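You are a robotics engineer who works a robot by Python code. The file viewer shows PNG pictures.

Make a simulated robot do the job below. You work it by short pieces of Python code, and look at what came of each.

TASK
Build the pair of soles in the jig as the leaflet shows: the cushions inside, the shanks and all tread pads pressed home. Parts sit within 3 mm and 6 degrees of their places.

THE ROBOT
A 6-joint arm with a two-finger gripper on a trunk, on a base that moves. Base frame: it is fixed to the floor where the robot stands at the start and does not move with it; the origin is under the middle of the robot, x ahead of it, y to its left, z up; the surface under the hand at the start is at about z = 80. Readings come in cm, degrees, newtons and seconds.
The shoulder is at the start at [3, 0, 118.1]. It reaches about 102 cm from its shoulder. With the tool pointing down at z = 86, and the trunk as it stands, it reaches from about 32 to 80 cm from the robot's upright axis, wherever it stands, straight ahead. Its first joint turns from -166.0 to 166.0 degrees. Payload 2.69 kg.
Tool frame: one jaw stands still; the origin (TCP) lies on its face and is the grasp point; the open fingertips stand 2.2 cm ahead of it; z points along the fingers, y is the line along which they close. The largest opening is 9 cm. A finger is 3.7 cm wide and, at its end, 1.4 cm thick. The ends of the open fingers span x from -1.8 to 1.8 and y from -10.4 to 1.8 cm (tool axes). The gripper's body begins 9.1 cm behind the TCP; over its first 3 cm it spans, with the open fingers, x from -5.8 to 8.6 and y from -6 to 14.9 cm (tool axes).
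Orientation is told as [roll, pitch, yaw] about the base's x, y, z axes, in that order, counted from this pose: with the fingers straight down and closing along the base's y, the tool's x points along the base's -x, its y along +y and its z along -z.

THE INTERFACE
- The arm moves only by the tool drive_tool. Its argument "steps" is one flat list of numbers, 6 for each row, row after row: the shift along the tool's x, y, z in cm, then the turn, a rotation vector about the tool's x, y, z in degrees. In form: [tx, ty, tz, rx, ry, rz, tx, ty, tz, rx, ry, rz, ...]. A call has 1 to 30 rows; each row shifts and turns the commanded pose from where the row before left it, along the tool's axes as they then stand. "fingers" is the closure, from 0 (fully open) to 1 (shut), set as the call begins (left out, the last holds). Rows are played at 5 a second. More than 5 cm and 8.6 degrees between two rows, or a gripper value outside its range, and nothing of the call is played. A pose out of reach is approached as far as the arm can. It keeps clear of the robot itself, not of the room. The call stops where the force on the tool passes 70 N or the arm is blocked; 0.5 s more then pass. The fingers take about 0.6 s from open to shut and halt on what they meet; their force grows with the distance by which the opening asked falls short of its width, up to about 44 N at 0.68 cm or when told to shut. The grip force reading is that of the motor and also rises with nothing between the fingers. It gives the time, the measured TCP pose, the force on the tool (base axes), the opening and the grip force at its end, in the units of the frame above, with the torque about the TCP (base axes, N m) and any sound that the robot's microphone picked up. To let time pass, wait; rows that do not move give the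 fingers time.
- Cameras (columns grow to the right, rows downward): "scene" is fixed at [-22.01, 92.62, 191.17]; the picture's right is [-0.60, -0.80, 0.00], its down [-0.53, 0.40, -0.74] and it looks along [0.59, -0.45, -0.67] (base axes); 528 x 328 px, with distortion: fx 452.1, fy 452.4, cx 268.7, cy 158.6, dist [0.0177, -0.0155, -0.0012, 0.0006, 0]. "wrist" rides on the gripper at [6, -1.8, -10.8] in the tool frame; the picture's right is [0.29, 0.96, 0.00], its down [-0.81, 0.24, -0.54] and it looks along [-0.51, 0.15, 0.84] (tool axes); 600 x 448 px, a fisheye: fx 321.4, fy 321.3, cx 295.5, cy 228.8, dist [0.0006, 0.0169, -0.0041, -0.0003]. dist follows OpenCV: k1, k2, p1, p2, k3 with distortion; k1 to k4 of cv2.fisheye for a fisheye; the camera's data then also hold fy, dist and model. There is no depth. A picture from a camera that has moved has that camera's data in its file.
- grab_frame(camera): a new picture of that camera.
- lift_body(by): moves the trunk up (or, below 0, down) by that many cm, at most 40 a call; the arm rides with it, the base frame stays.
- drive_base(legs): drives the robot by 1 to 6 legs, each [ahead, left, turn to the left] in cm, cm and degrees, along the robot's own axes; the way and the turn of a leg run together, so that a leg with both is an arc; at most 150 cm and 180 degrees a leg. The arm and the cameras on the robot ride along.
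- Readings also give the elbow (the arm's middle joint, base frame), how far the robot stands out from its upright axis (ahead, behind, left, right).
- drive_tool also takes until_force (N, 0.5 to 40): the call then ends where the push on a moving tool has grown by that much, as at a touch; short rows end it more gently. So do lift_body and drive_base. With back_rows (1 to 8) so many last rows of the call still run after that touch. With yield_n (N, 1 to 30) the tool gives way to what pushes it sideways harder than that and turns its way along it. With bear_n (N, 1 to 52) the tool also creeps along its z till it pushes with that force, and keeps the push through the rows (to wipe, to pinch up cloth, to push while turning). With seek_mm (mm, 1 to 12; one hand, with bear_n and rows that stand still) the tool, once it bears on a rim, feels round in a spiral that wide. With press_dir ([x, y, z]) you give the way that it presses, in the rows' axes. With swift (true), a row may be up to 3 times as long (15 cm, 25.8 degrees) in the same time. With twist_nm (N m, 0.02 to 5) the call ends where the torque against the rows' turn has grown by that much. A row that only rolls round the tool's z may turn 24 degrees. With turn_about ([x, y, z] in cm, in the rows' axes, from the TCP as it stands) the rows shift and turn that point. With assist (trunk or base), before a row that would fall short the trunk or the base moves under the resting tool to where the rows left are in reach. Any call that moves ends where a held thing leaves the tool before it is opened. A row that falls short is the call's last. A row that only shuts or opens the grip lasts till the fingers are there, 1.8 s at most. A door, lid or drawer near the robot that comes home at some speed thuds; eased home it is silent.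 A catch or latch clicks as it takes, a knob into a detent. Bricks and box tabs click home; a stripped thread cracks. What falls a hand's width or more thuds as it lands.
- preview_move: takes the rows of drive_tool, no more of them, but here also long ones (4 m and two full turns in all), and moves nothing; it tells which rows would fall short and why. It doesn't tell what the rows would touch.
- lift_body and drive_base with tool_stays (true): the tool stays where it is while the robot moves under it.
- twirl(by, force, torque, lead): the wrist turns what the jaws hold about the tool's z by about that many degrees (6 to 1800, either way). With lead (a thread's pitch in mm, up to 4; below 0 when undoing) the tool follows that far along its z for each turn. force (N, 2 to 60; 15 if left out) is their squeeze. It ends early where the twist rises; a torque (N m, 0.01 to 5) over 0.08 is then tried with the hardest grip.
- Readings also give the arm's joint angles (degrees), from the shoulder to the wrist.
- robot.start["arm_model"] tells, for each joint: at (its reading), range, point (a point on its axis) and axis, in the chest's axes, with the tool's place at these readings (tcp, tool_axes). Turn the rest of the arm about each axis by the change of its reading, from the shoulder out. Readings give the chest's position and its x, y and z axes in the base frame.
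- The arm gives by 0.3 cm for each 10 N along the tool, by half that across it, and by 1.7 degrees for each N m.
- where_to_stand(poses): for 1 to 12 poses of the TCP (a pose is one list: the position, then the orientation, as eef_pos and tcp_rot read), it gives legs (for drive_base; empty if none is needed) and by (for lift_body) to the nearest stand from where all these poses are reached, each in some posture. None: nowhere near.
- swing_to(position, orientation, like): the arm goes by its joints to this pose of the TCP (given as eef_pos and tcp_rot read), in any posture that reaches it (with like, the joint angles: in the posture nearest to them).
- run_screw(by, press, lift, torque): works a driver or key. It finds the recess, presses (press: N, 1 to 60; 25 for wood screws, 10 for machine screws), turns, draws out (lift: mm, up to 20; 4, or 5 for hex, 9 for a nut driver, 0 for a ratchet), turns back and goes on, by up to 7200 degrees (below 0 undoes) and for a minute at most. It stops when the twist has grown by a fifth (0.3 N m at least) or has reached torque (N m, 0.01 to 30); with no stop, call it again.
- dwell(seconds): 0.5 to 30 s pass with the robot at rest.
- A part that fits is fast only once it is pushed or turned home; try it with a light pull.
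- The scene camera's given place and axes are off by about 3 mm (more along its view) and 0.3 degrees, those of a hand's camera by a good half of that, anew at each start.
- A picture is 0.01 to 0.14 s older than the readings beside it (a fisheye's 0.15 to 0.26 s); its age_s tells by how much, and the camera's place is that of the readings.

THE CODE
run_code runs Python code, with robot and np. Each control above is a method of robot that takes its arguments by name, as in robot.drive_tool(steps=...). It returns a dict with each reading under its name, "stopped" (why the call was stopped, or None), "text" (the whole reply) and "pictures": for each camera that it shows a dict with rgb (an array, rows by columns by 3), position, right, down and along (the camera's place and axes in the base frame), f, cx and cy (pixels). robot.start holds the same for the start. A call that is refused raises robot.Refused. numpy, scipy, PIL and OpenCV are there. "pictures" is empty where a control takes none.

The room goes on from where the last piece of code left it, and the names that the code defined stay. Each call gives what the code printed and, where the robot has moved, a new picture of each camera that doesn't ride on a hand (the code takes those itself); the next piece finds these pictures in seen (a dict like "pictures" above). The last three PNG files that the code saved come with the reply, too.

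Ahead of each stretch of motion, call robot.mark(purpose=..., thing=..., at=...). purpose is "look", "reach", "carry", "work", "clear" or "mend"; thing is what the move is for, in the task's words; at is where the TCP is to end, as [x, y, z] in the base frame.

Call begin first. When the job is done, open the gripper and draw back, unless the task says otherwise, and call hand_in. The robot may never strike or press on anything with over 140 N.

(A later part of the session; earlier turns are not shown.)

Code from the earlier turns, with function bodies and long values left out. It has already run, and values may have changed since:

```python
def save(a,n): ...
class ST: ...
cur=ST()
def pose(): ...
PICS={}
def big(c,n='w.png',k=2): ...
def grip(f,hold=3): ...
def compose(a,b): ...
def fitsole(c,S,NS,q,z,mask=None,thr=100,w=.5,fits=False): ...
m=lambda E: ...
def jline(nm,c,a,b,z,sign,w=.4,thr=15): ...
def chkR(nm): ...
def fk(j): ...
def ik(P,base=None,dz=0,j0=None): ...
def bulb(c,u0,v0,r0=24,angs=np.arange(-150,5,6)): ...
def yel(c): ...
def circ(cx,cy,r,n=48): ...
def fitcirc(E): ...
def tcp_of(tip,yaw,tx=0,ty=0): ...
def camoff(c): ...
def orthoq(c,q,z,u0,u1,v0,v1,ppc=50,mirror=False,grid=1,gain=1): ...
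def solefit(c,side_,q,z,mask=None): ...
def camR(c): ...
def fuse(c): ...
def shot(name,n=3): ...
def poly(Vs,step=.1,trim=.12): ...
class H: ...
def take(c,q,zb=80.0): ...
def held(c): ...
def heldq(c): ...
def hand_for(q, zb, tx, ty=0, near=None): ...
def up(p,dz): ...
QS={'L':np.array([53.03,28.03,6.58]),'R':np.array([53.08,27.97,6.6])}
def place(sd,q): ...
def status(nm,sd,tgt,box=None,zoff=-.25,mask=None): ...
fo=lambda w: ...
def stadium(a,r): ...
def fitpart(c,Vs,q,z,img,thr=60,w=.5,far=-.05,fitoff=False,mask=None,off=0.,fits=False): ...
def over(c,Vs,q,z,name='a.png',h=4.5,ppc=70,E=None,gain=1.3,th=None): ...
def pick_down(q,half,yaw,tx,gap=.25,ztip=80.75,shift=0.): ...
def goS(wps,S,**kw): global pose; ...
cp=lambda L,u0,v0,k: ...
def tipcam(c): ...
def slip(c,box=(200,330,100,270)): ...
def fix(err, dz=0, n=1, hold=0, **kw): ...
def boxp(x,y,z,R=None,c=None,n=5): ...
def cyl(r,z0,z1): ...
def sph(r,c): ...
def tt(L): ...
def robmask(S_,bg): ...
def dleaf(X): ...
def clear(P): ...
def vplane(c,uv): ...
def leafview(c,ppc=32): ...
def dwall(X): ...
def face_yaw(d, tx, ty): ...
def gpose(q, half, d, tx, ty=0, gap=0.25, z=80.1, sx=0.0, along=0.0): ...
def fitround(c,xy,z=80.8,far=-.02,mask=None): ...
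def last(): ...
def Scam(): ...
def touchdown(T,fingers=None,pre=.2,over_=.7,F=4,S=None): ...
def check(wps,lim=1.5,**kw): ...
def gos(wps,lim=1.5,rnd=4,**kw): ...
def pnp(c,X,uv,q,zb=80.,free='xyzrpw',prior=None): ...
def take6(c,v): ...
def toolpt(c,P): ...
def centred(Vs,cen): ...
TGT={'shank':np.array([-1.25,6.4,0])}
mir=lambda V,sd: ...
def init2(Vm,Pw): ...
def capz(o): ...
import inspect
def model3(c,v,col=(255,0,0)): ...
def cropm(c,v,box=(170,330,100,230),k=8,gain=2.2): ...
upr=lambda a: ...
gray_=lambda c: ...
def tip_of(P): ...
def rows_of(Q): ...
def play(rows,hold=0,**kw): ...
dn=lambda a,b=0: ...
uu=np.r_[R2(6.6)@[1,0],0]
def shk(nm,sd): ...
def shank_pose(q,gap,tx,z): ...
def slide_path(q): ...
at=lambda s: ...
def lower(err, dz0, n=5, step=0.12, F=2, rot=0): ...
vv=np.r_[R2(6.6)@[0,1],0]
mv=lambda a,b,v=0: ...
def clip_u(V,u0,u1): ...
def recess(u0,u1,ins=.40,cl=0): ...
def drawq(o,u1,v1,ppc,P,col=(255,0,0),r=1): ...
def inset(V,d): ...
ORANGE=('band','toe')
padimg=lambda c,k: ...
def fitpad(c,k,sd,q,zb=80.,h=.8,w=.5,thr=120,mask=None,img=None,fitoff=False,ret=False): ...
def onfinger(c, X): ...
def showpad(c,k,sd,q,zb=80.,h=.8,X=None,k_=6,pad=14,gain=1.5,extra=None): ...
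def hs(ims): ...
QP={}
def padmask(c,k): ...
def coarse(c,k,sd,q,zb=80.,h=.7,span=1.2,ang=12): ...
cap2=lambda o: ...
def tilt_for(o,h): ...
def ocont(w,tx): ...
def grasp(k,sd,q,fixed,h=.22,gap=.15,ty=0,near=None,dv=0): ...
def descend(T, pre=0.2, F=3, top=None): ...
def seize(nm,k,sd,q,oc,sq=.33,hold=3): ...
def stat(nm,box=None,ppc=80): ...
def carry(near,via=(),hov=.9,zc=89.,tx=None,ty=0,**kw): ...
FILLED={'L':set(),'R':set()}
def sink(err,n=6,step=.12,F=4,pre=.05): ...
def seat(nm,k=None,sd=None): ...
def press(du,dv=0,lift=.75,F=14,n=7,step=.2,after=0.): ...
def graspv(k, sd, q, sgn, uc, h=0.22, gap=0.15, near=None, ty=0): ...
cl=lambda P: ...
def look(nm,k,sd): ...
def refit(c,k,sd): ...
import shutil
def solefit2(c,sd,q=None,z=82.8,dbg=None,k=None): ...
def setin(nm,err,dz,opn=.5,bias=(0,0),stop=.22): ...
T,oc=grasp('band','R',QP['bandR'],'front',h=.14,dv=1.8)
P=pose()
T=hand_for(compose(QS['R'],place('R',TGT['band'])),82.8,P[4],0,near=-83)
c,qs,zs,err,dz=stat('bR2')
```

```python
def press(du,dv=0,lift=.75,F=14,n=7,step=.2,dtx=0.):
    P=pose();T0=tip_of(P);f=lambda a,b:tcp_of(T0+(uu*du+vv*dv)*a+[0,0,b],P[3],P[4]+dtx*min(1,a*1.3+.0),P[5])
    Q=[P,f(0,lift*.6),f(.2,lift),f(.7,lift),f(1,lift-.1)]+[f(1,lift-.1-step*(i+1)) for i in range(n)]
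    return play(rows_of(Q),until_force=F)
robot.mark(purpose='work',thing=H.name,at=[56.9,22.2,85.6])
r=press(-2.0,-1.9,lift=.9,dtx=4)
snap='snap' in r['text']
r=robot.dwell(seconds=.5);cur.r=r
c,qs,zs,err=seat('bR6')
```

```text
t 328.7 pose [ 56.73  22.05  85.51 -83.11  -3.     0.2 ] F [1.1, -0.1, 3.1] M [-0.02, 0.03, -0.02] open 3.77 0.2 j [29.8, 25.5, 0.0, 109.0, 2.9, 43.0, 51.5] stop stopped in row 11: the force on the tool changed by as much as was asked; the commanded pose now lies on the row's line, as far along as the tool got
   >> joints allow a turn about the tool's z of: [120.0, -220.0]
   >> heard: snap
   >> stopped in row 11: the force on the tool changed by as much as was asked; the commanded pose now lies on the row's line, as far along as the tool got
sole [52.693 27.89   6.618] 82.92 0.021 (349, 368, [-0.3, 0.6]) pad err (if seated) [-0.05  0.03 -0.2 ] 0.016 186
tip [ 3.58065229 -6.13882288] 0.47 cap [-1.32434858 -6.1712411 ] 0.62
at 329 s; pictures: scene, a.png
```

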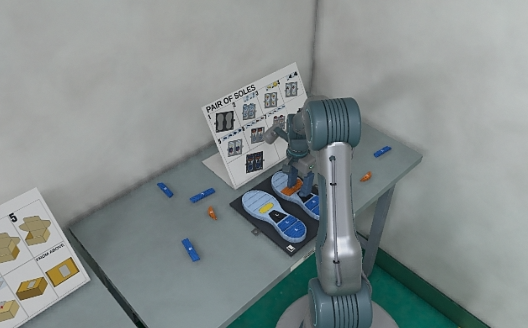

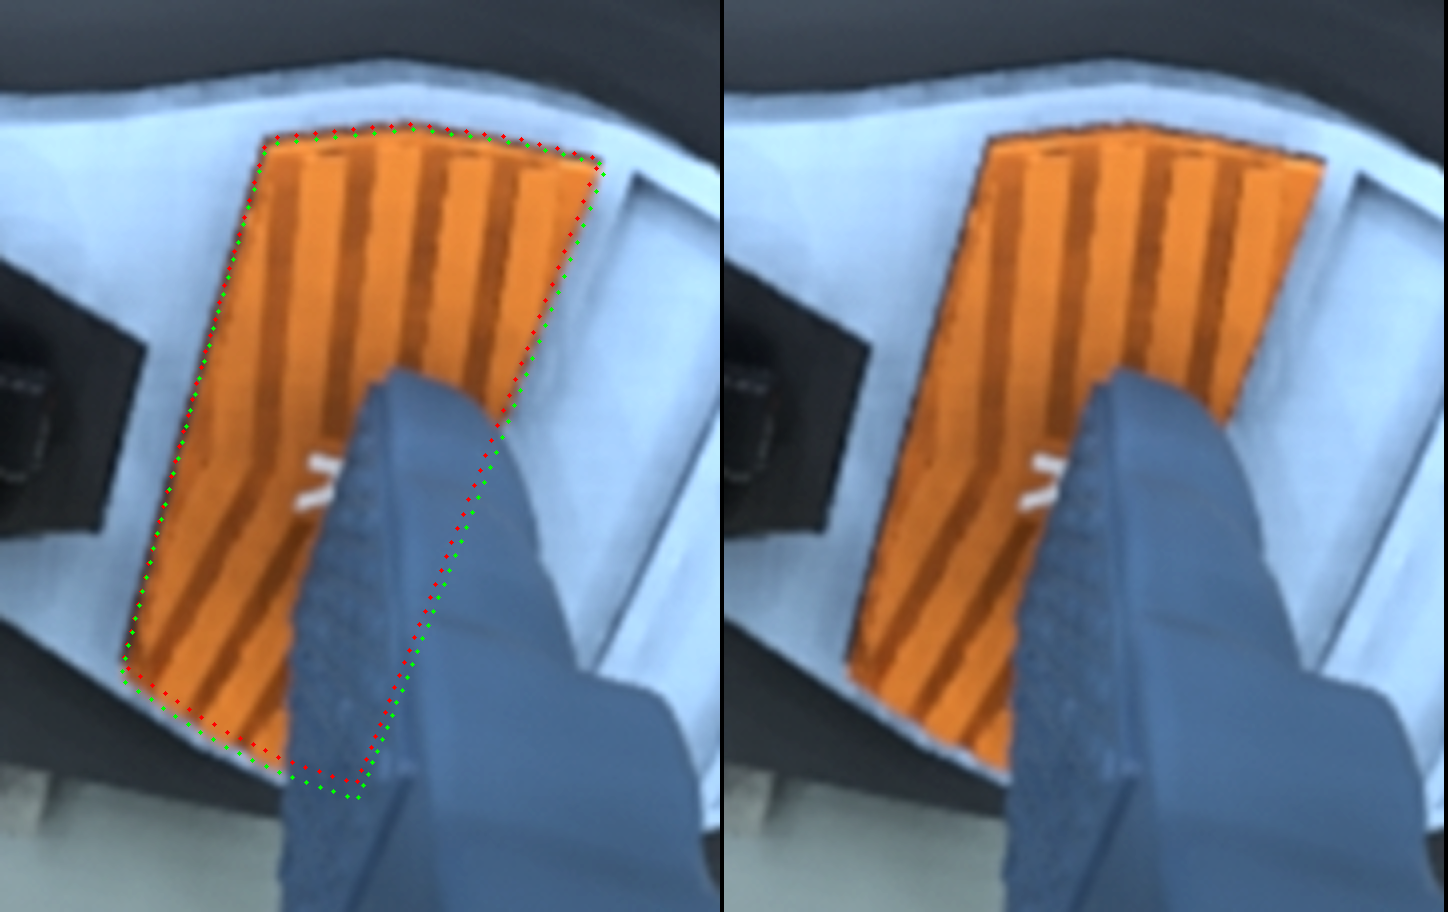

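```python
FILLED['R'].add('band');QP['AL']=np.array([74.35,46.95,179.])
T,oc=grasp('A','L',QP['AL'],'rear',near=-90,h=.2,dv=-1.0);print(np.round(T,1),oc,cl(T),ik(T))
robot.mark(purpose='reach',thing='left long strip pad',at=list(map(float,T[:3])))
P=pose()
gos([up(P,3.5)+[-.5,.5,0,0,0,0],[58,44,89.5,-80,-10,0],[69,50,88,-88,T[4],0],up(T,2.0)],fingers=fo(oc+.6),hold=2,rnd=5)
c=look('aL0','A','L');big(c,'b.png')
```

```text
[ 75.1  47.9  82.5 -91.  -13.5   0. ] 1.773308773333588 (3.7, 'lamp', 4.8, 'lamp') (array([-0.8, 37.6, 94.8, -0.9, 34.2, 92.8]), 0.0)
rows 11 leaf 3.2 lamp wall 4.8 lamp ikerr 0 jmin [-1.9 14.6 94.1 -0.9 34.9 51.7] jmax [ 29.7  35.9 119.9   4.8  46.5  92.7]
t 332.6 pose [ 75.01  48.21  84.15 -90.86 -13.6   -0.3 ] F [1.1, -0.2, 0.5] M [-0.02, -0.02, -0.01] open 2.35 0.0 j [-1.1, 35.3, 0.0, 95.3, -1.4, 35.6, 93.2] stop None
   >> mean force: [0.34, 0.08, 0.12]
   >> joints allow a turn about the tool's z of: [80.0, -260.0]
coarse [ 74.27  47.12 179.  ] 0.96 fit [ 74.433  47.153 176.612   0.      1.   ] 0.048 82
at 333 s; pictures: scene, a.png, b.png
```

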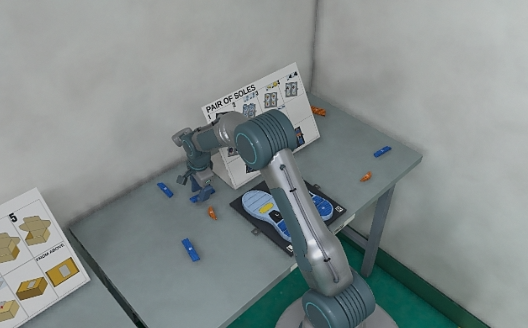

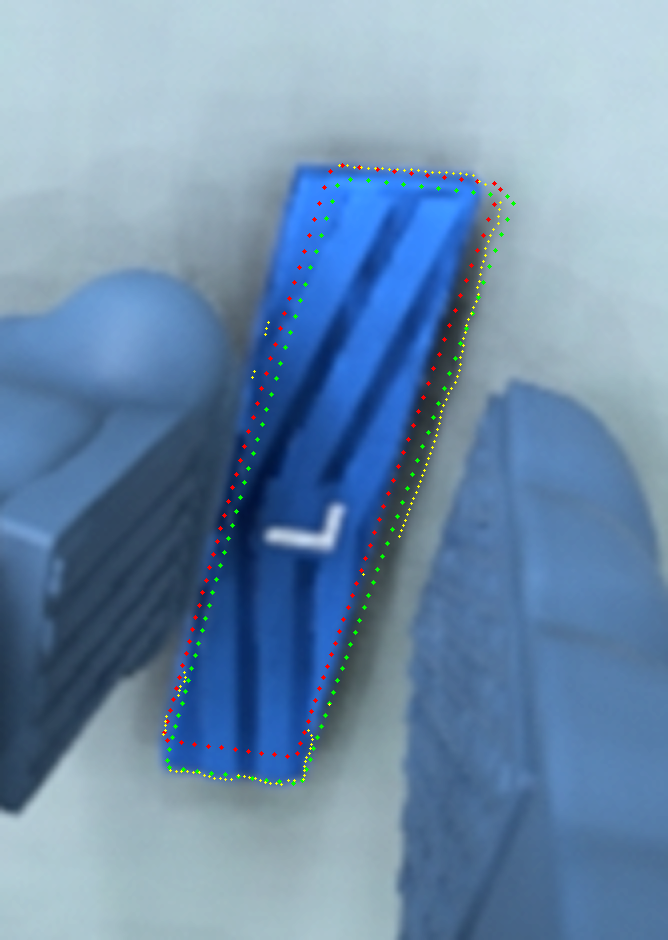

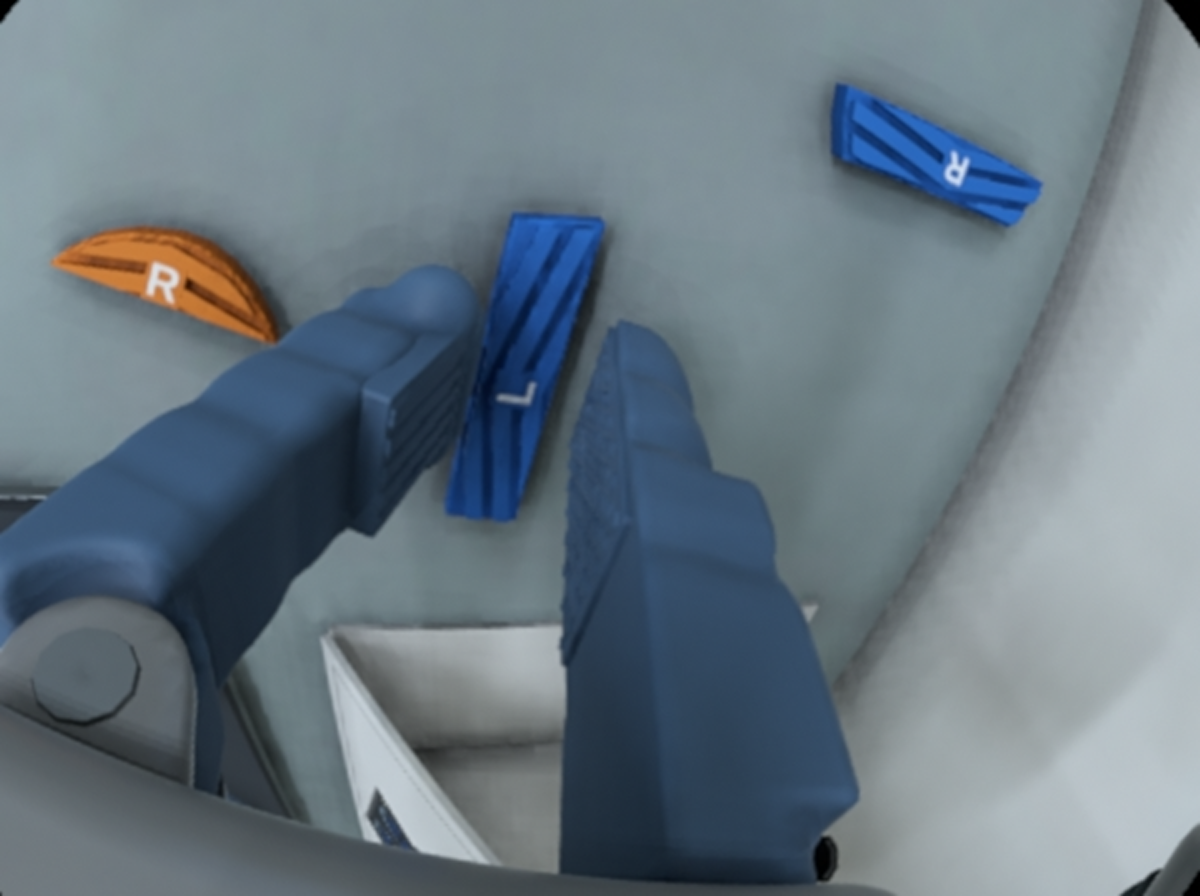

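```python
def padimg(c,k):
    a=c['rgb'].astype(float);R_,B_=a[...,0],a[...,2];return (1 if k not in ORANGE else -1)*(B_-R_)/(B_+R_+50)*300
ims=[]
for nm,k,sd,q in [('aL0','A','L',(74.27,47.12,179)),('rR0','rect','R',(47.573,-15.971,174.635)),('hR0','half','R',(48.277,51.317,84.443)),('bR0','band','R',(82.339,72.198,157.84))]:
    cc=PICS[nm];x,e,n,X=fitpad(cc,k,sd,q,h=.6,ret=True,w=.3,fitoff=True);print(k,q,x,e,n)
    x,e,n,X=fitpad(cc,k,sd,q,h=.6,ret=True,w=.3);print('   ',x,e,n);ims.append(showpad(cc,k,sd,x[:3],h=.6,X=X,k_=4))
    if nm=='aL0': QP['AL']=x[:3]
save(hs(ims),'a.png')
refit(c,'B','R');refit(c,'toe','R')
```

```text
A (74.27, 47.12, 179) [ 74.242  47.113 179.163   0.006   1.   ] 0.019 183
    [ 74.245  47.118 179.178   0.      1.   ] 0.02 187
rect (47.573, -15.971, 174.635) [ 47.557 -15.901 174.68   -0.043   1.   ] 0.024 208
    [ 47.574 -15.842 174.75    0.      1.   ] 0.034 180
half (48.277, 51.317, 84.443) [48.279 51.334 84.398 -0.034  1.   ] 0.013 203
    [48.289 51.318 84.408  0.     1.   ] 0.03 188
band (82.339, 72.198, 157.84) [ 82.33   72.239 158.013  -0.007   1.   ] 0.02 253
    [ 82.332  72.241 158.02    0.      1.   ] 0.02 252
B R [ 84.12  55.85 -88.  ] 0.88 [ 84.186  55.854 -86.469   0.      1.   ] 0.021 220
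toe R [65.65 48.94 75.12] 0.96 [65.603 48.942 75.149  0.     1.   ] 0.014 125
at 333 s; pictures: a.png
```

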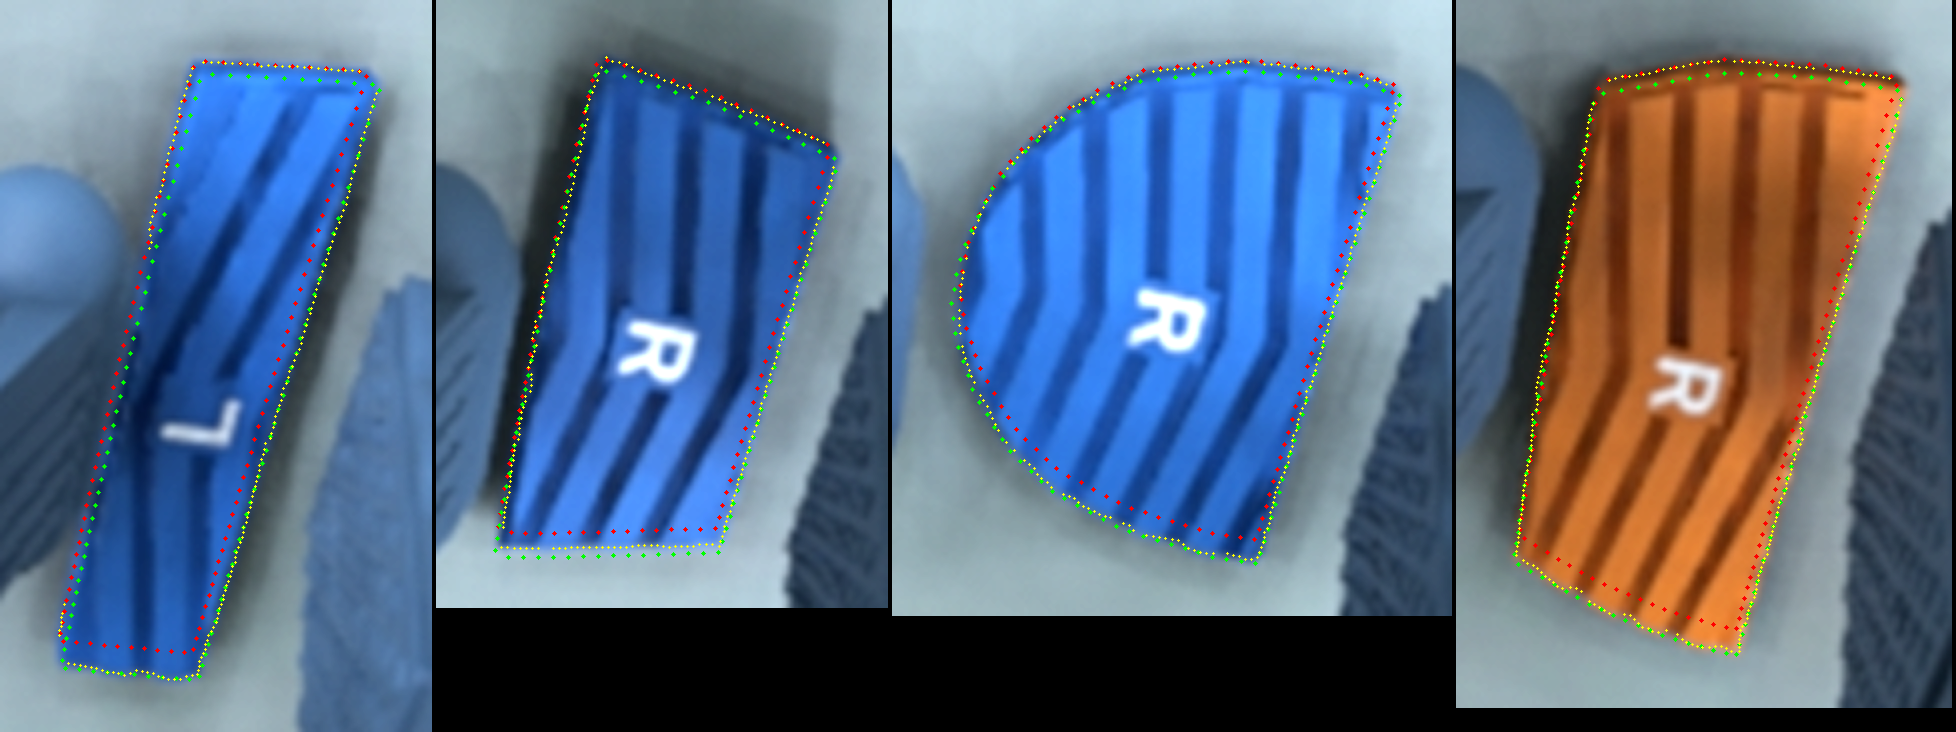

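```python
fitpad.__defaults__=(80.,.8,.5,120,None,None,True,False)
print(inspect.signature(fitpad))
T,oc=grasp('A','L',QP['AL'],'rear',h=.2,dv=-.9)
descend(T,pre=.25)
assert abs(pose()[2]-T[2])<.45
c=seize('aL1','A','L',QP['AL'],oc,sq=.28);H.name='left long strip pad'
```

```text
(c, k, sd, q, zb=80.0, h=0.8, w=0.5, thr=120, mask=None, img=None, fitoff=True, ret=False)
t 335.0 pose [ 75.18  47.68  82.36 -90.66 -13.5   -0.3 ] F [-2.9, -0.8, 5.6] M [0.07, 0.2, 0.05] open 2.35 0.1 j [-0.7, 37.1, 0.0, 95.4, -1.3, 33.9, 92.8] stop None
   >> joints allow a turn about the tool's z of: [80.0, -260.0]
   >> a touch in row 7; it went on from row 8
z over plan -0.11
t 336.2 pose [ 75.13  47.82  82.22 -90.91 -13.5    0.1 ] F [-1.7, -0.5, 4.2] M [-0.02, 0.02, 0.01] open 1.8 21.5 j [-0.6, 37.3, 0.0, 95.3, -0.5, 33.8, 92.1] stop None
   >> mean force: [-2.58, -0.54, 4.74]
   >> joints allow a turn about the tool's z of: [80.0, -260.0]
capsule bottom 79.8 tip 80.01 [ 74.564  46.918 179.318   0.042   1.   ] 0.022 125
at 336 s; pictures: scene, a.png
```

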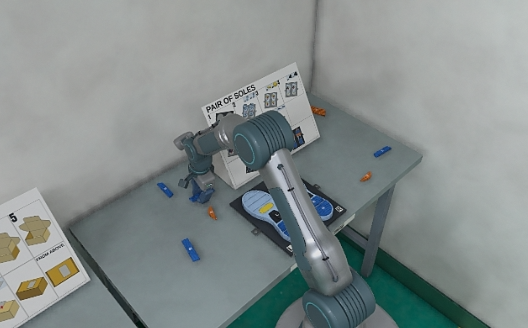

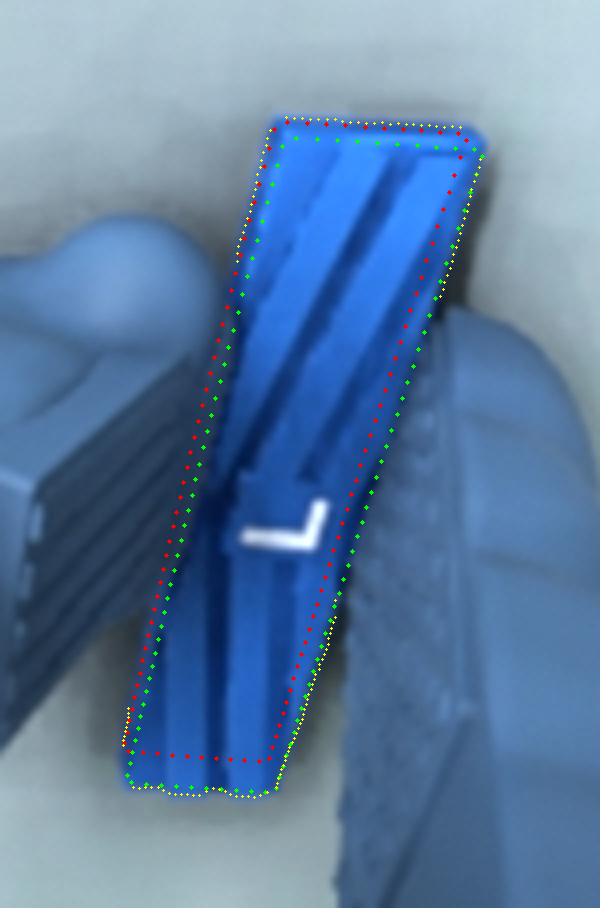

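```python
for zb in (79.9,79.95,80.0):
    x,e,n=fitpad(c,'A','L',(74.56,46.92,179.3),zb=zb,h=.6,w=.3);print(zb,x,e,n)
x,e,n=fitpad(c,'A','L',(74.56,46.92,179.3),zb=79.95,h=.6,w=.3);take(c,x[:3],79.95)
P=pose();T=hand_for(compose(QS['L'],TGT['A']),82.8,P[4],0,near=97);print(np.round(T,2))
robot.mark(purpose='carry',thing=H.name,at=list(map(float,T[:3])))
gos([up(P,1.5),[71,50,87.5,-80,P[4],0],[59,48,89.5,0,P[4],0],up(T,3.8)+[-.5,2,0,-14,0,0],up(T,1.2)],hold=2,amax=8.3,rnd=5)
c,qs,zs,err,dz=stat('aL2')
```

```text
79.9 [ 74.538  46.962 179.332   0.026   1.   ] 0.019 128
79.95 [ 74.524  46.988 179.351   0.017   1.   ] 0.018 129
80.0 [ 74.51   47.011 179.356   0.009   1.   ] 0.02 130
[ 58.02  33.79  85.13  96.58 -13.5    0.  ]
rows 26 leaf 3.7 lamp wall 4.8 lamp ikerr 0 jmin [  -1.2   21.4   94.8   -5.2   34.  -107.1] jmax [ 13.9  37.7 110.7  18.4  63.8  92.1]
t 341.7 pose [ 57.91  33.66  86.2   96.08 -13.9    0.2 ] F [0.8, 0.6, 0.4] M [-0.01, -0.02, -0.03] open 1.8 20.7 j [13.9, 28.8, 0.0, 103.5, -5.5, 60.6, -106.4] stop None
   >> mean force: [-0.63, -0.22, -0.08]
   >> joints allow a turn about the tool's z of: [280.0, -60.0]
sole [53.057 28.089  7.13 ] 82.86 0.02 (260, 324, [0.2, -0.4]) | err [-0.352 -0.362 -0.712] bottom over rim 1.08 tilt [-0.3 -0.1]
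at 342 s; pictures: scene, a.png
```

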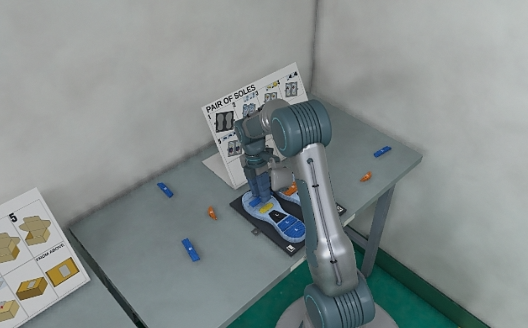

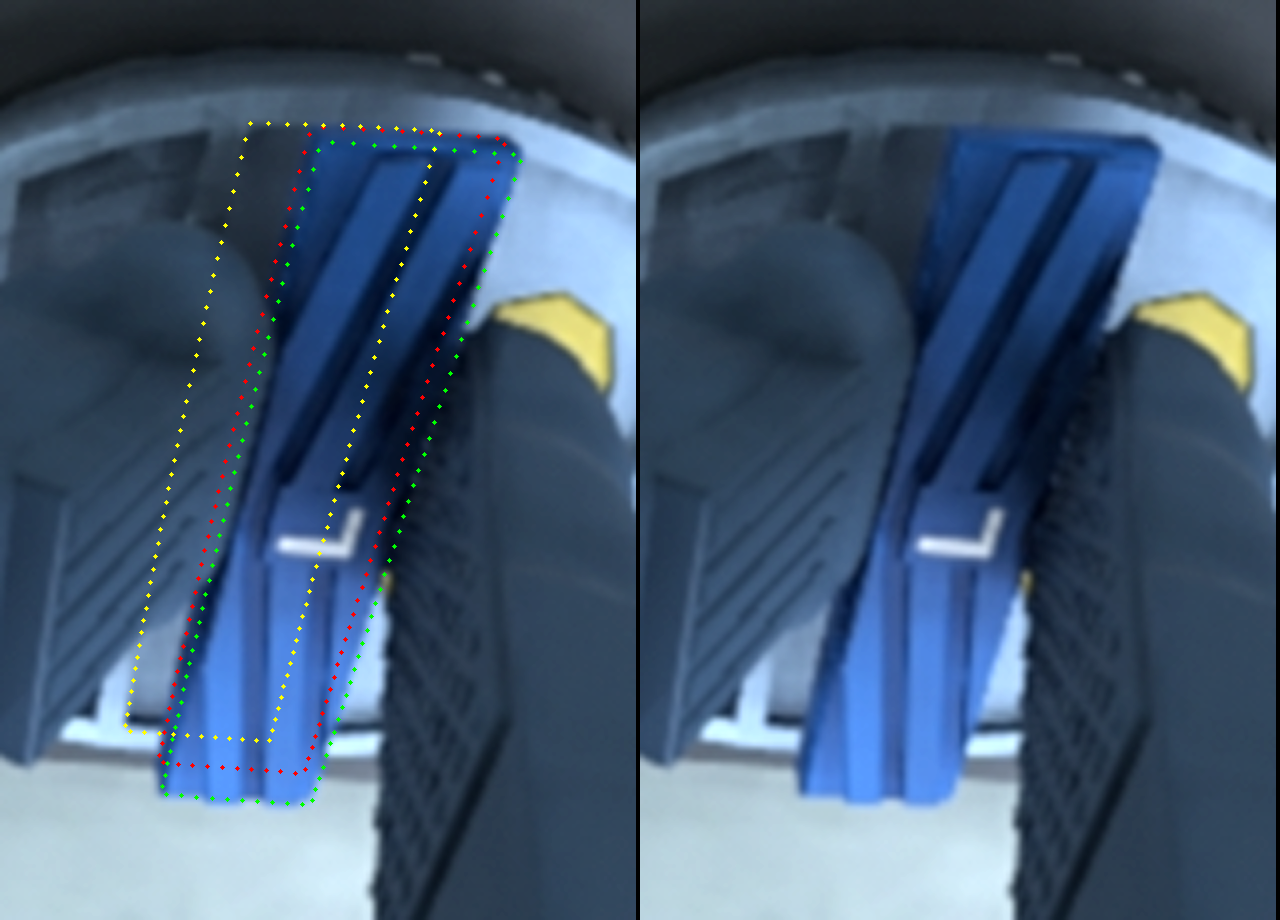

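```python
o=setin('aL',err,dz,stop=.25,bias=(-.03,0))
```

```text
t 342.6 pose [ 58.2  34.1  85.4  96.9 -13.8   0. ] F [-0.2, -0.3, -0.1] M [-0.01, -0.02, -0.04] open 1.8 20.9 j [13.4, 29.6, 0.0, 103.5, -5.4, 59.7, -106.8] stop None
   >> mean force: [0.3, -0.05, -0.66]
   >> joints allow a turn about the tool's z of: [280.0, -60.0]
sole [53.14  28.129  7.135] 82.84 0.025 (337, 354, [0.1, -0.3]) | err [-0.057  0.013  0.013] bottom over rim 0.28 tilt [-0.3  0.2]
t 345.4 pose [ 58.09  34.04  85.02  96.9  -13.8    0.  ] F [0.0, -1.4, 2.8] M [-0.03, 0.06, 0.04] open 1.8 21.2 j [13.4, 30.0, 0.0, 103.7, -5.4, 59.2, -106.7] stop None
   >> joints allow a turn about the tool's z of: [280.0, -60.0]
   >> a touch in row 6; it went on from row 9
sole [53.072 28.003  6.687] 82.83 0.018 (360, 366, [0.0, -0.3]) | err [-0.065  0.07   0.416] bottom over rim -0.16 tilt [-0.3  0.1]
t 346.4 pose [ 58.1   34.05  85.    96.89 -13.9    0.1 ] F [-0.4, 0.5, 4.3] M [-0.02, 0.05, -0.02] open 2.3 0.1 j [13.4, 30.1, 0.0, 103.6, -5.5, 59.3, -106.6] stop None
   >> mean force: [-0.32, -0.67, 3.89]
   >> joints allow a turn about the tool's z of: [280.0, -60.0]
sole [53.085 27.932  6.713] 82.83 0.019 (366, 369, [0.0, -0.3]) pad err (if seated) [-0.01  0.09 -0.01] 0.023 217
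tip [5.36459672 5.42575139] -0.11 cap [8.98214896 5.43689486] -0.53
at 346 s; pictures: scene, b.png, a.png
```

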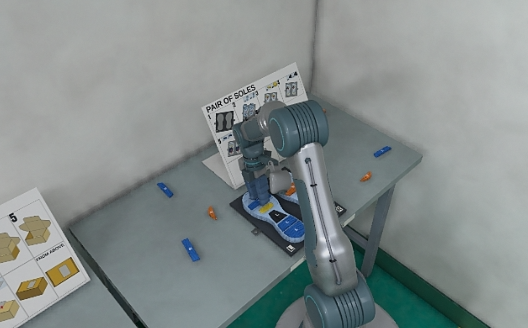

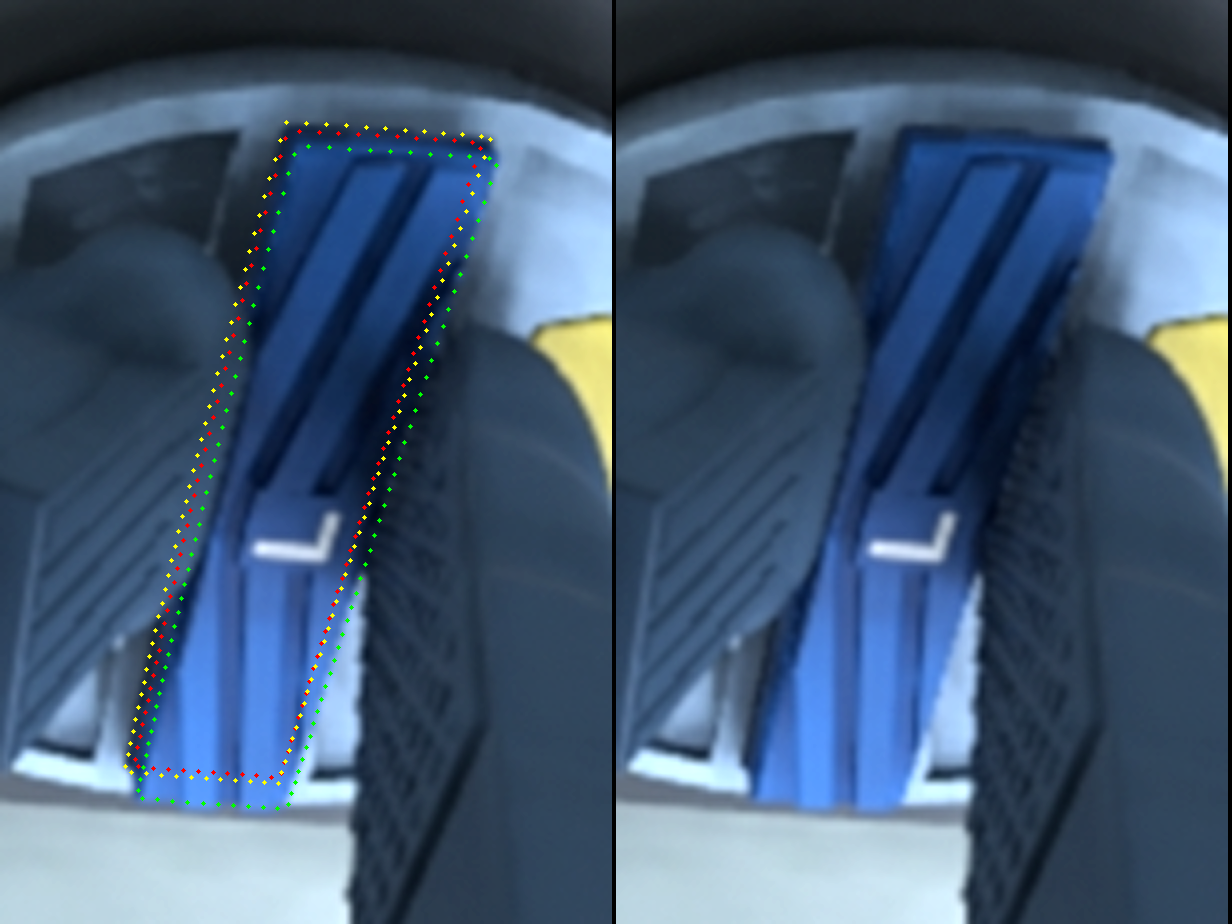

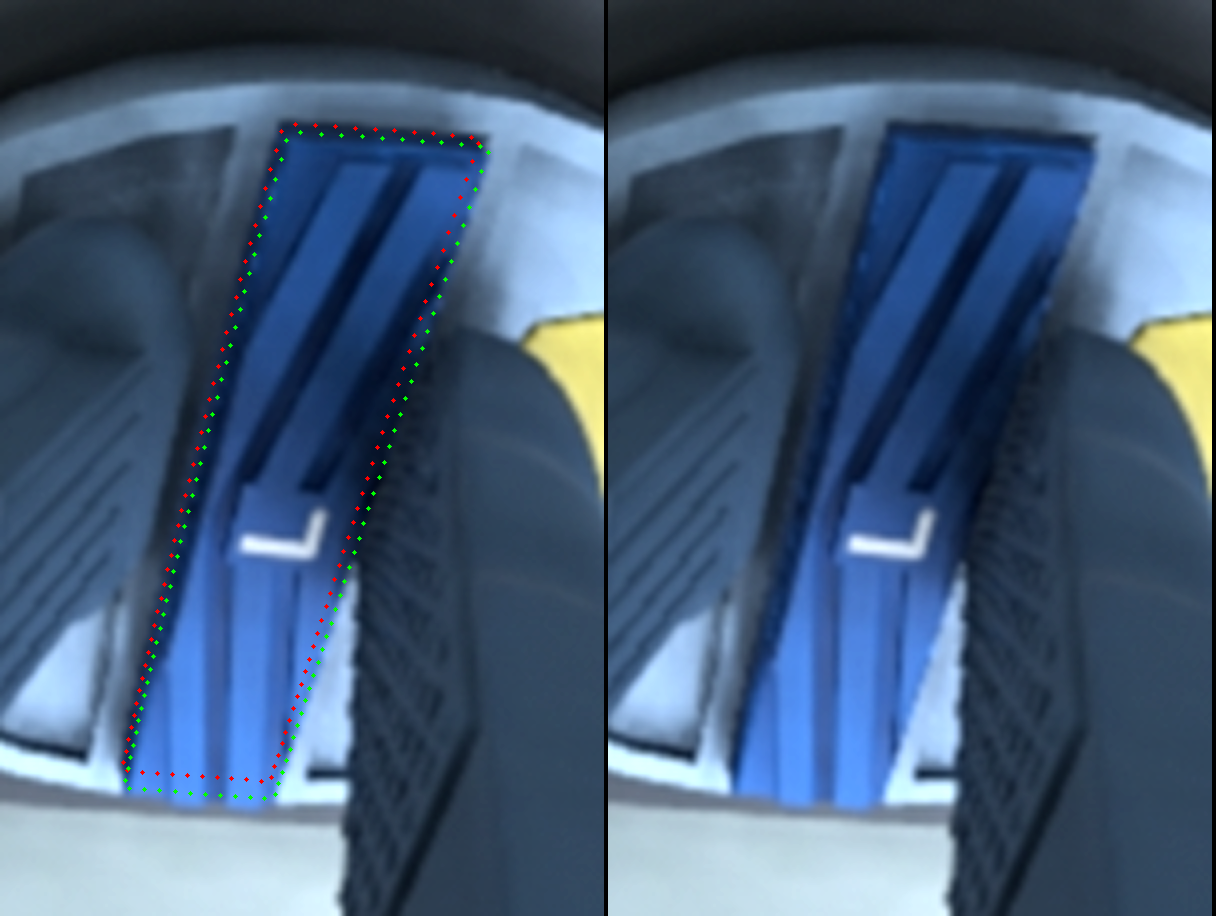

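```python
robot.mark(purpose='work',thing=H.name,at=[59.5,34.9,85.6])
r=press(1.3,.7,lift=1.15,dtx=4)
assert 'snap' in r['text']
FILLED['L'].add('A')
T,oc=grasp('A','R',QP['AR'],'rear',near=170,h=.36);print(np.round(T,1),oc,cl(T),ik(T))
robot.mark(purpose='reach',thing='right long strip pad',at=list(map(float,T[:3])))
P=pose()
gos([up(P,3)+[-.3,.5,0,0,0,0],up(T,6)+[0,-5,0,-15,0,0],up(T,2.0)],fingers=fo(oc+.6),hold=2,amax=8.3)
c=look('aR0','A','R');big(c,'b.png')
```

```text
t 349.1 pose [59.35 34.89 85.54 97.   -9.4  -0.  ] F [0.1, -0.6, 2.8] M [0.01, -0.02, 0.01] open 2.3 0.0 j [12.8, 28.4, 0.0, 104.7, -4.0, 55.7, -106.9] stop stopped in row 10: the force on the tool changed by as much as was asked; the commanded pose now lies on the row's line, as far along as the tool got
   >> joints allow a turn about the tool's z of: [280.0, -60.0]
   >> heard: snap
   >> stopped in row 10: the force on the tool changed by as much as was asked; the commanded pose now lies on the row's line, as far along as the tool got
[ 57.3  60.4  82.6 175.  -16.9   0. ] 1.7048297182484409 (22.5, 'lamp', 24.5, 'cam') (array([ -23.3,   29.7,  110. ,  -19.4,   50.2, -137.6]), 0.0)
rows 12 leaf 6.1 mov wall 23.8 cam ikerr 0 jmin [ -23.3   24.   104.   -18.8   52.6 -138.6] jmax [  12.9   28.9  109.4   -3.8   59.7 -107.2]
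t 352.7 pose [ 57.09  60.54  84.5  174.9  -17.3    0.  ] F [-0.3, -0.5, -0.3] M [0.0, -0.01, -0.01] open 2.3 0.0 j [-23.7, 27.4, 0.0, 109.9, -19.0, 52.8, -138.1] stop None
   >> mean force: [-0.03, 0.13, -0.21]
   >> joints allow a turn about the tool's z of: [310.0, -30.0]
coarse [57.25 61.43 83.5 ] 0.79 fit [57.289 61.45  84.131 -0.018  1.   ] 0.015 188
at 353 s; pictures: scene, a.png, b.png
```

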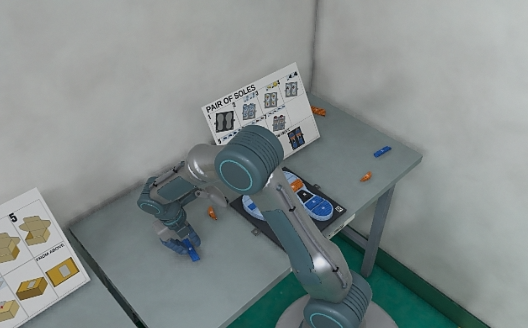

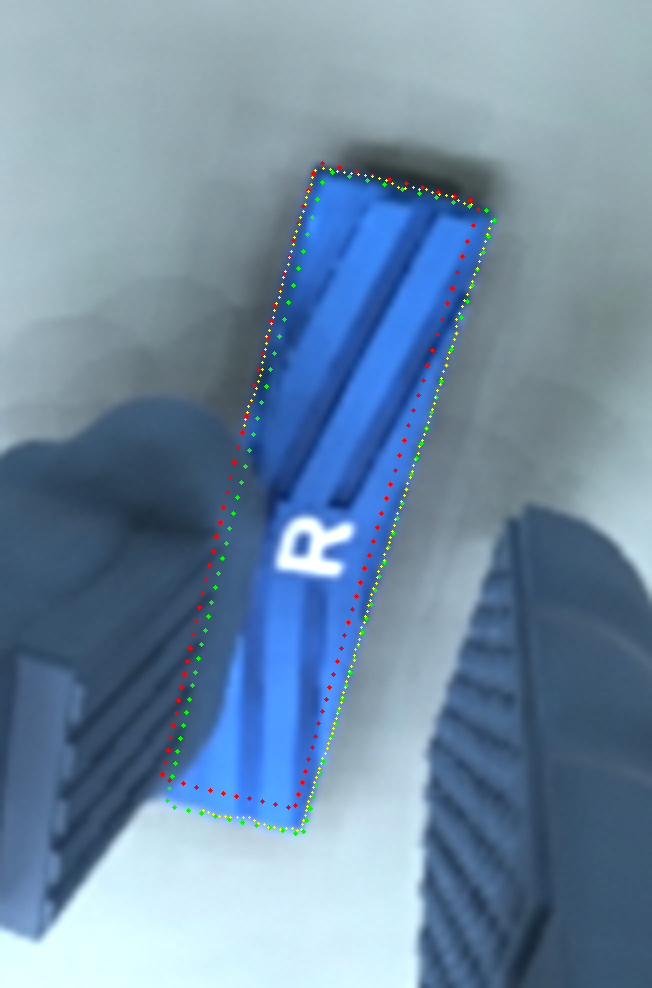

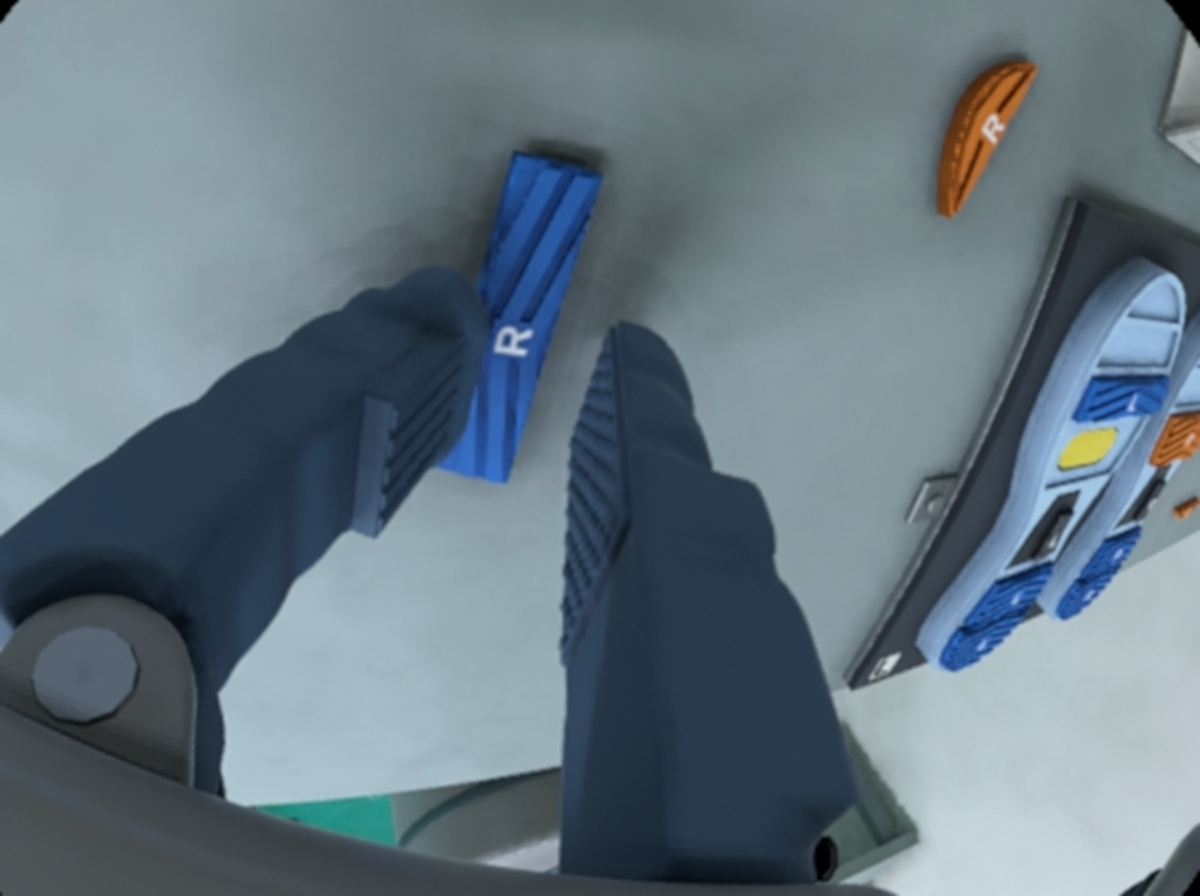

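```python
def seize(nm,k,sd,q,oc,sq=.33,hold=3):
    grip(fo(oc-sq),hold);c=shot(nm);o=c['opening'];zb0=toolpt(c,cap2(o))[2]-.98+.17*np.clip((3.2-o)/1.4,0,1);zb=float(min(np.clip(zb0,79.8,80.15),tipcam(c)[2]))
    x,e,n,X=fitpad(c,k,sd,q,zb=zb,h=.6,ret=True,w=.4);print('table by capsule',round(zb0,2),'tip',round(tipcam(c)[2],2),x,e,n)
    take(c,x[:3],zb);H.k=k;H.sd=sd;save(showpad(c,k,sd,x[:3],zb=zb,h=.6,X=X,pad=30,k_=4),'b.png');return c
T,oc=grasp('A','R',QP['AR'],'rear',h=.36,gap=.17)
descend(T,pre=.28)
assert abs(pose()[2]-T[2])<.45
c=seize('aR1','A','R',QP['AR'],oc,sq=.15);H.name='right long strip pad'
assert cur.r['grip_force']>6 and cur.r['wrist_force'][2]<8
```

```text
t 355.2 pose [ 57.17  60.76  82.48 174.26 -16.6    0.3 ] F [0.4, 3.0, 6.9] M [0.2, 0.04, -0.02] open 2.29 0.1 j [-23.6, 29.3, 0.0, 110.7, -19.2, 49.6, -136.8] stop None
   >> joints allow a turn about the tool's z of: [310.0, -30.0]
   >> a touch in row 7; it went on from row 8
z over plan -0.11
t 356.4 pose [ 57.14  60.72  82.39 174.41 -16.6   -0.1 ] F [0.7, 2.9, 3.2] M [0.02, -0.01, -0.03] open 1.76 16.0 j [-23.5, 29.4, 0.0, 110.6, -18.9, 49.7, -137.2] stop None
   >> mean force: [0.38, 1.83, 4.45]
   >> joints allow a turn about the tool's z of: [310.0, -30.0]
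table by capsule 80.01 tip 80.19 [57.141 61.361 84.013 -0.003  1.   ] 0.021 143
at 356 s; pictures: scene, b.png
```

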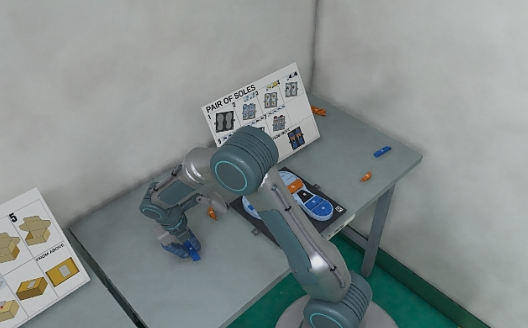

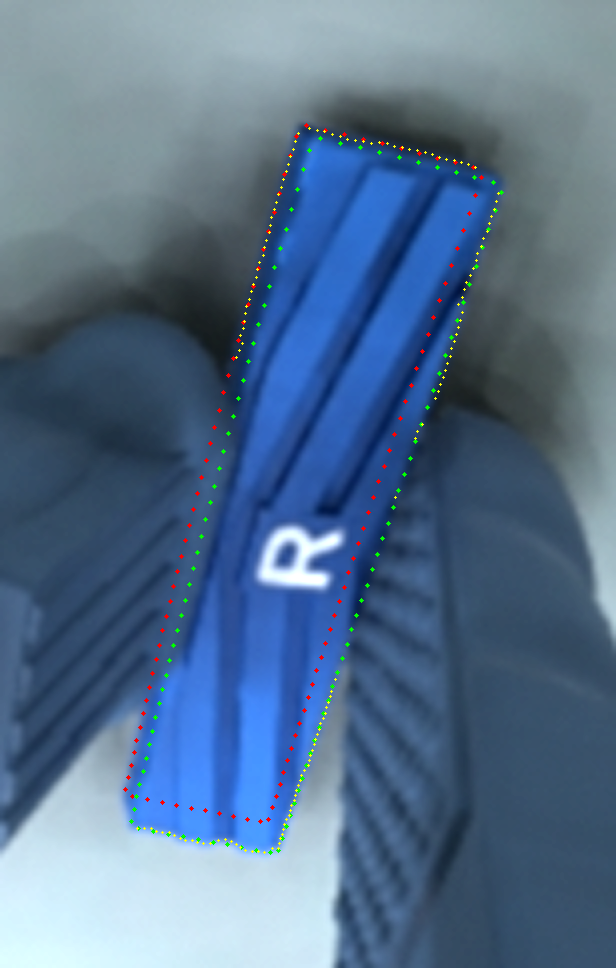

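```python
P=pose();T,W=carry(97,hov=1.25);print(np.round(T,2))
robot.mark(purpose='carry',thing=H.name,at=list(map(float,T[:3])))
gos(W,hold=2,amax=8.3)
c,qs,zs,err,dz=stat('aR2')
```

```text
[ 59.44  22.19  85.22  97.1  -16.6    0.  ]
rows 12 leaf 7.4 mov wall 23.8 cam ikerr 0 jmin [ -23.4   23.9   89.9  -18.8   50.  -138.2] jmax [  24.    36.6  110.1   -9.    68.5 -116.4]
t 360.2 pose [ 59.29  22.12  86.17  97.09 -16.7    0.1 ] F [-0.8, 0.0, -0.5] M [0.01, 0.03, 0.02] open 1.76 15.7 j [24.0, 36.1, 0.0, 90.9, -9.3, 67.4, -116.1] stop None
   >> mean force: [0.16, -0.27, -0.36]
   >> joints allow a turn about the tool's z of: [280.0, -50.0]
sole [52.992 28.193  6.812] 82.78 0.018 (249, 267, [0.0, 0.1]) | err [-0.436 -0.457 -0.094] bottom over rim 0.96 tilt [-0.2 -0. ]
at 360 s; pictures: scene, a.png
```

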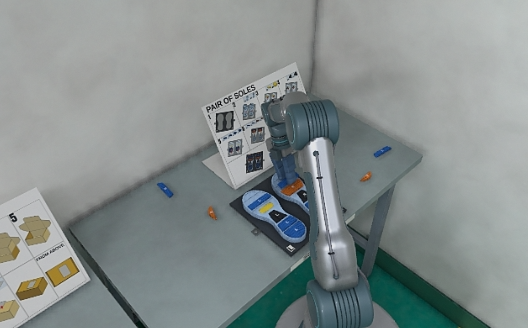

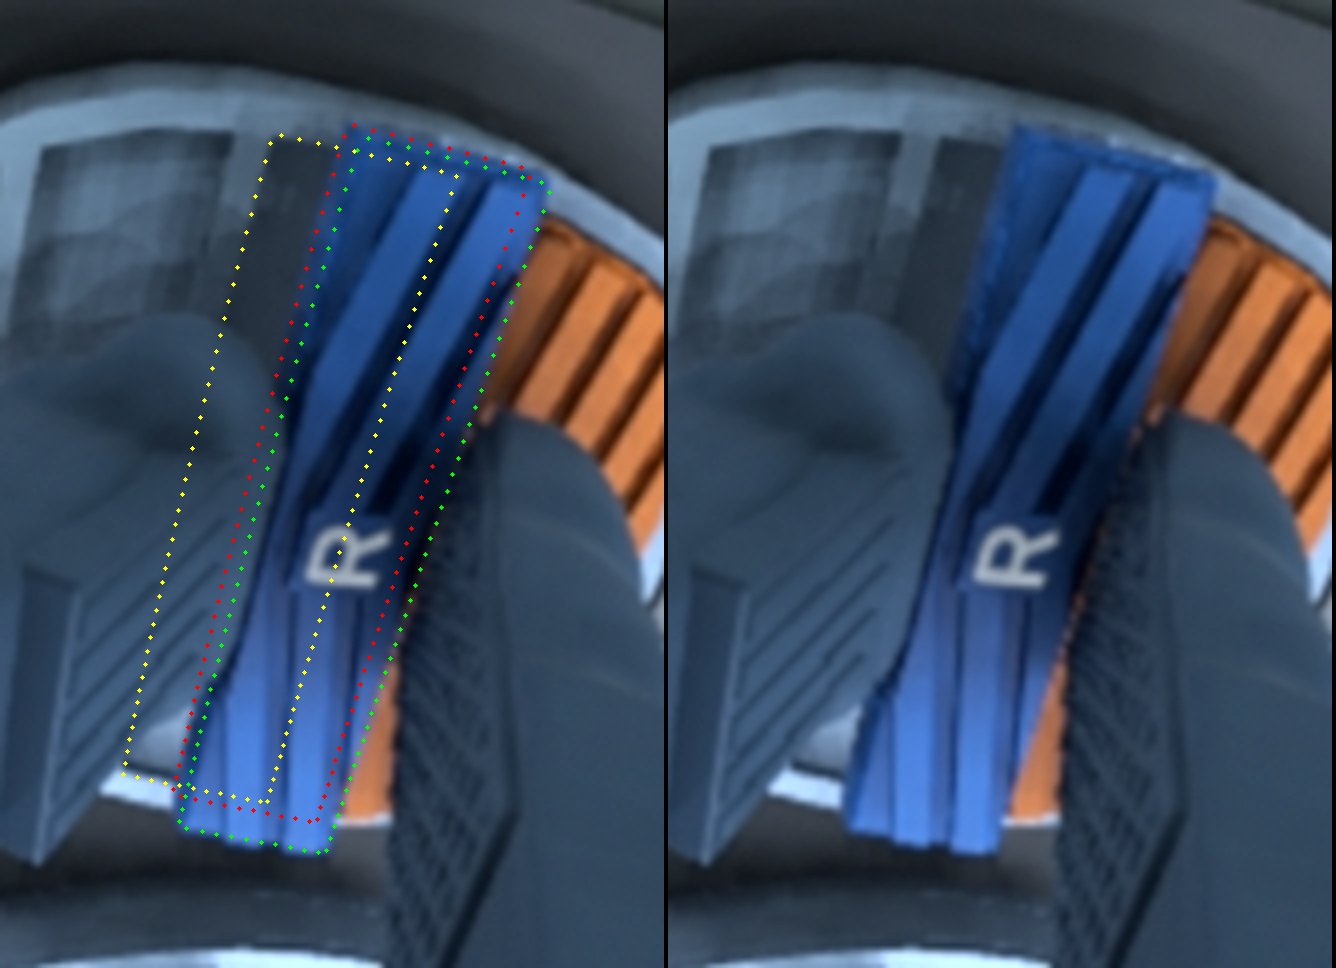

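```python
o=setin('aR',err,dz,stop=.4,bias=(-.05,0))
```

```text
t 361.0 pose [ 59.67  22.53  85.55  97.09 -16.7    0.1 ] F [-1.1, -1.0, 0.1] M [0.02, -0.03, -0.02] open 1.76 16.3 j [23.5, 36.5, 0.0, 91.0, -9.1, 67.0, -115.6] stop None
   >> mean force: [0.21, 0.07, 0.27]
   >> joints allow a turn about the tool's z of: [280.0, -50.0]
sole [53.123 28.109  6.786] 82.76 0.017 (282, 305, [0.1, -0.1]) | err [-0.132  0.083 -0.077] bottom over rim 0.49 tilt [-0.2 -0.1]
t 362.8 pose [ 59.67  22.43  85.28  97.09 -16.7    0.1 ] F [1.1, -1.3, 0.4] M [-0.02, -0.02, 0.0] open 1.76 15.7 j [23.5, 36.8, 0.0, 90.9, -9.1, 66.7, -115.6] stop None
   >> joints allow a turn about the tool's z of: [280.0, -50.0]
   >> a touch in row 4; it went on from row 9
sole [53.053 27.978  6.901] 82.75 0.016 (268, 285, [0.1, -0.1]) | err [-0.031  0.052 -0.096] bottom over rim 0.19 tilt [-0.2 -0.2]
t 363.8 pose [ 59.68  22.4   85.24  97.1  -16.7    0.  ] F [0.0, 0.5, 0.2] M [0.0, -0.02, -0.01] open 2.26 0.0 j [23.5, 36.9, 0.0, 90.8, -9.1, 66.8, -115.7] stop None
   >> mean force: [0.47, 0.09, -0.04]
   >> joints allow a turn about the tool's z of: [280.0, -50.0]
sole [53.049 27.978  6.885] 82.76 0.019 (278, 283, [0.1, -0.1]) pad err (if seated) [-0.2   0.12  0.4 ] 0.034 188
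tip [ 5.37492818 -6.3265959 ] 0.32 cap [ 8.97858358 -6.30555834] -0.26
at 364 s; pictures: scene, b.png, a.png
```

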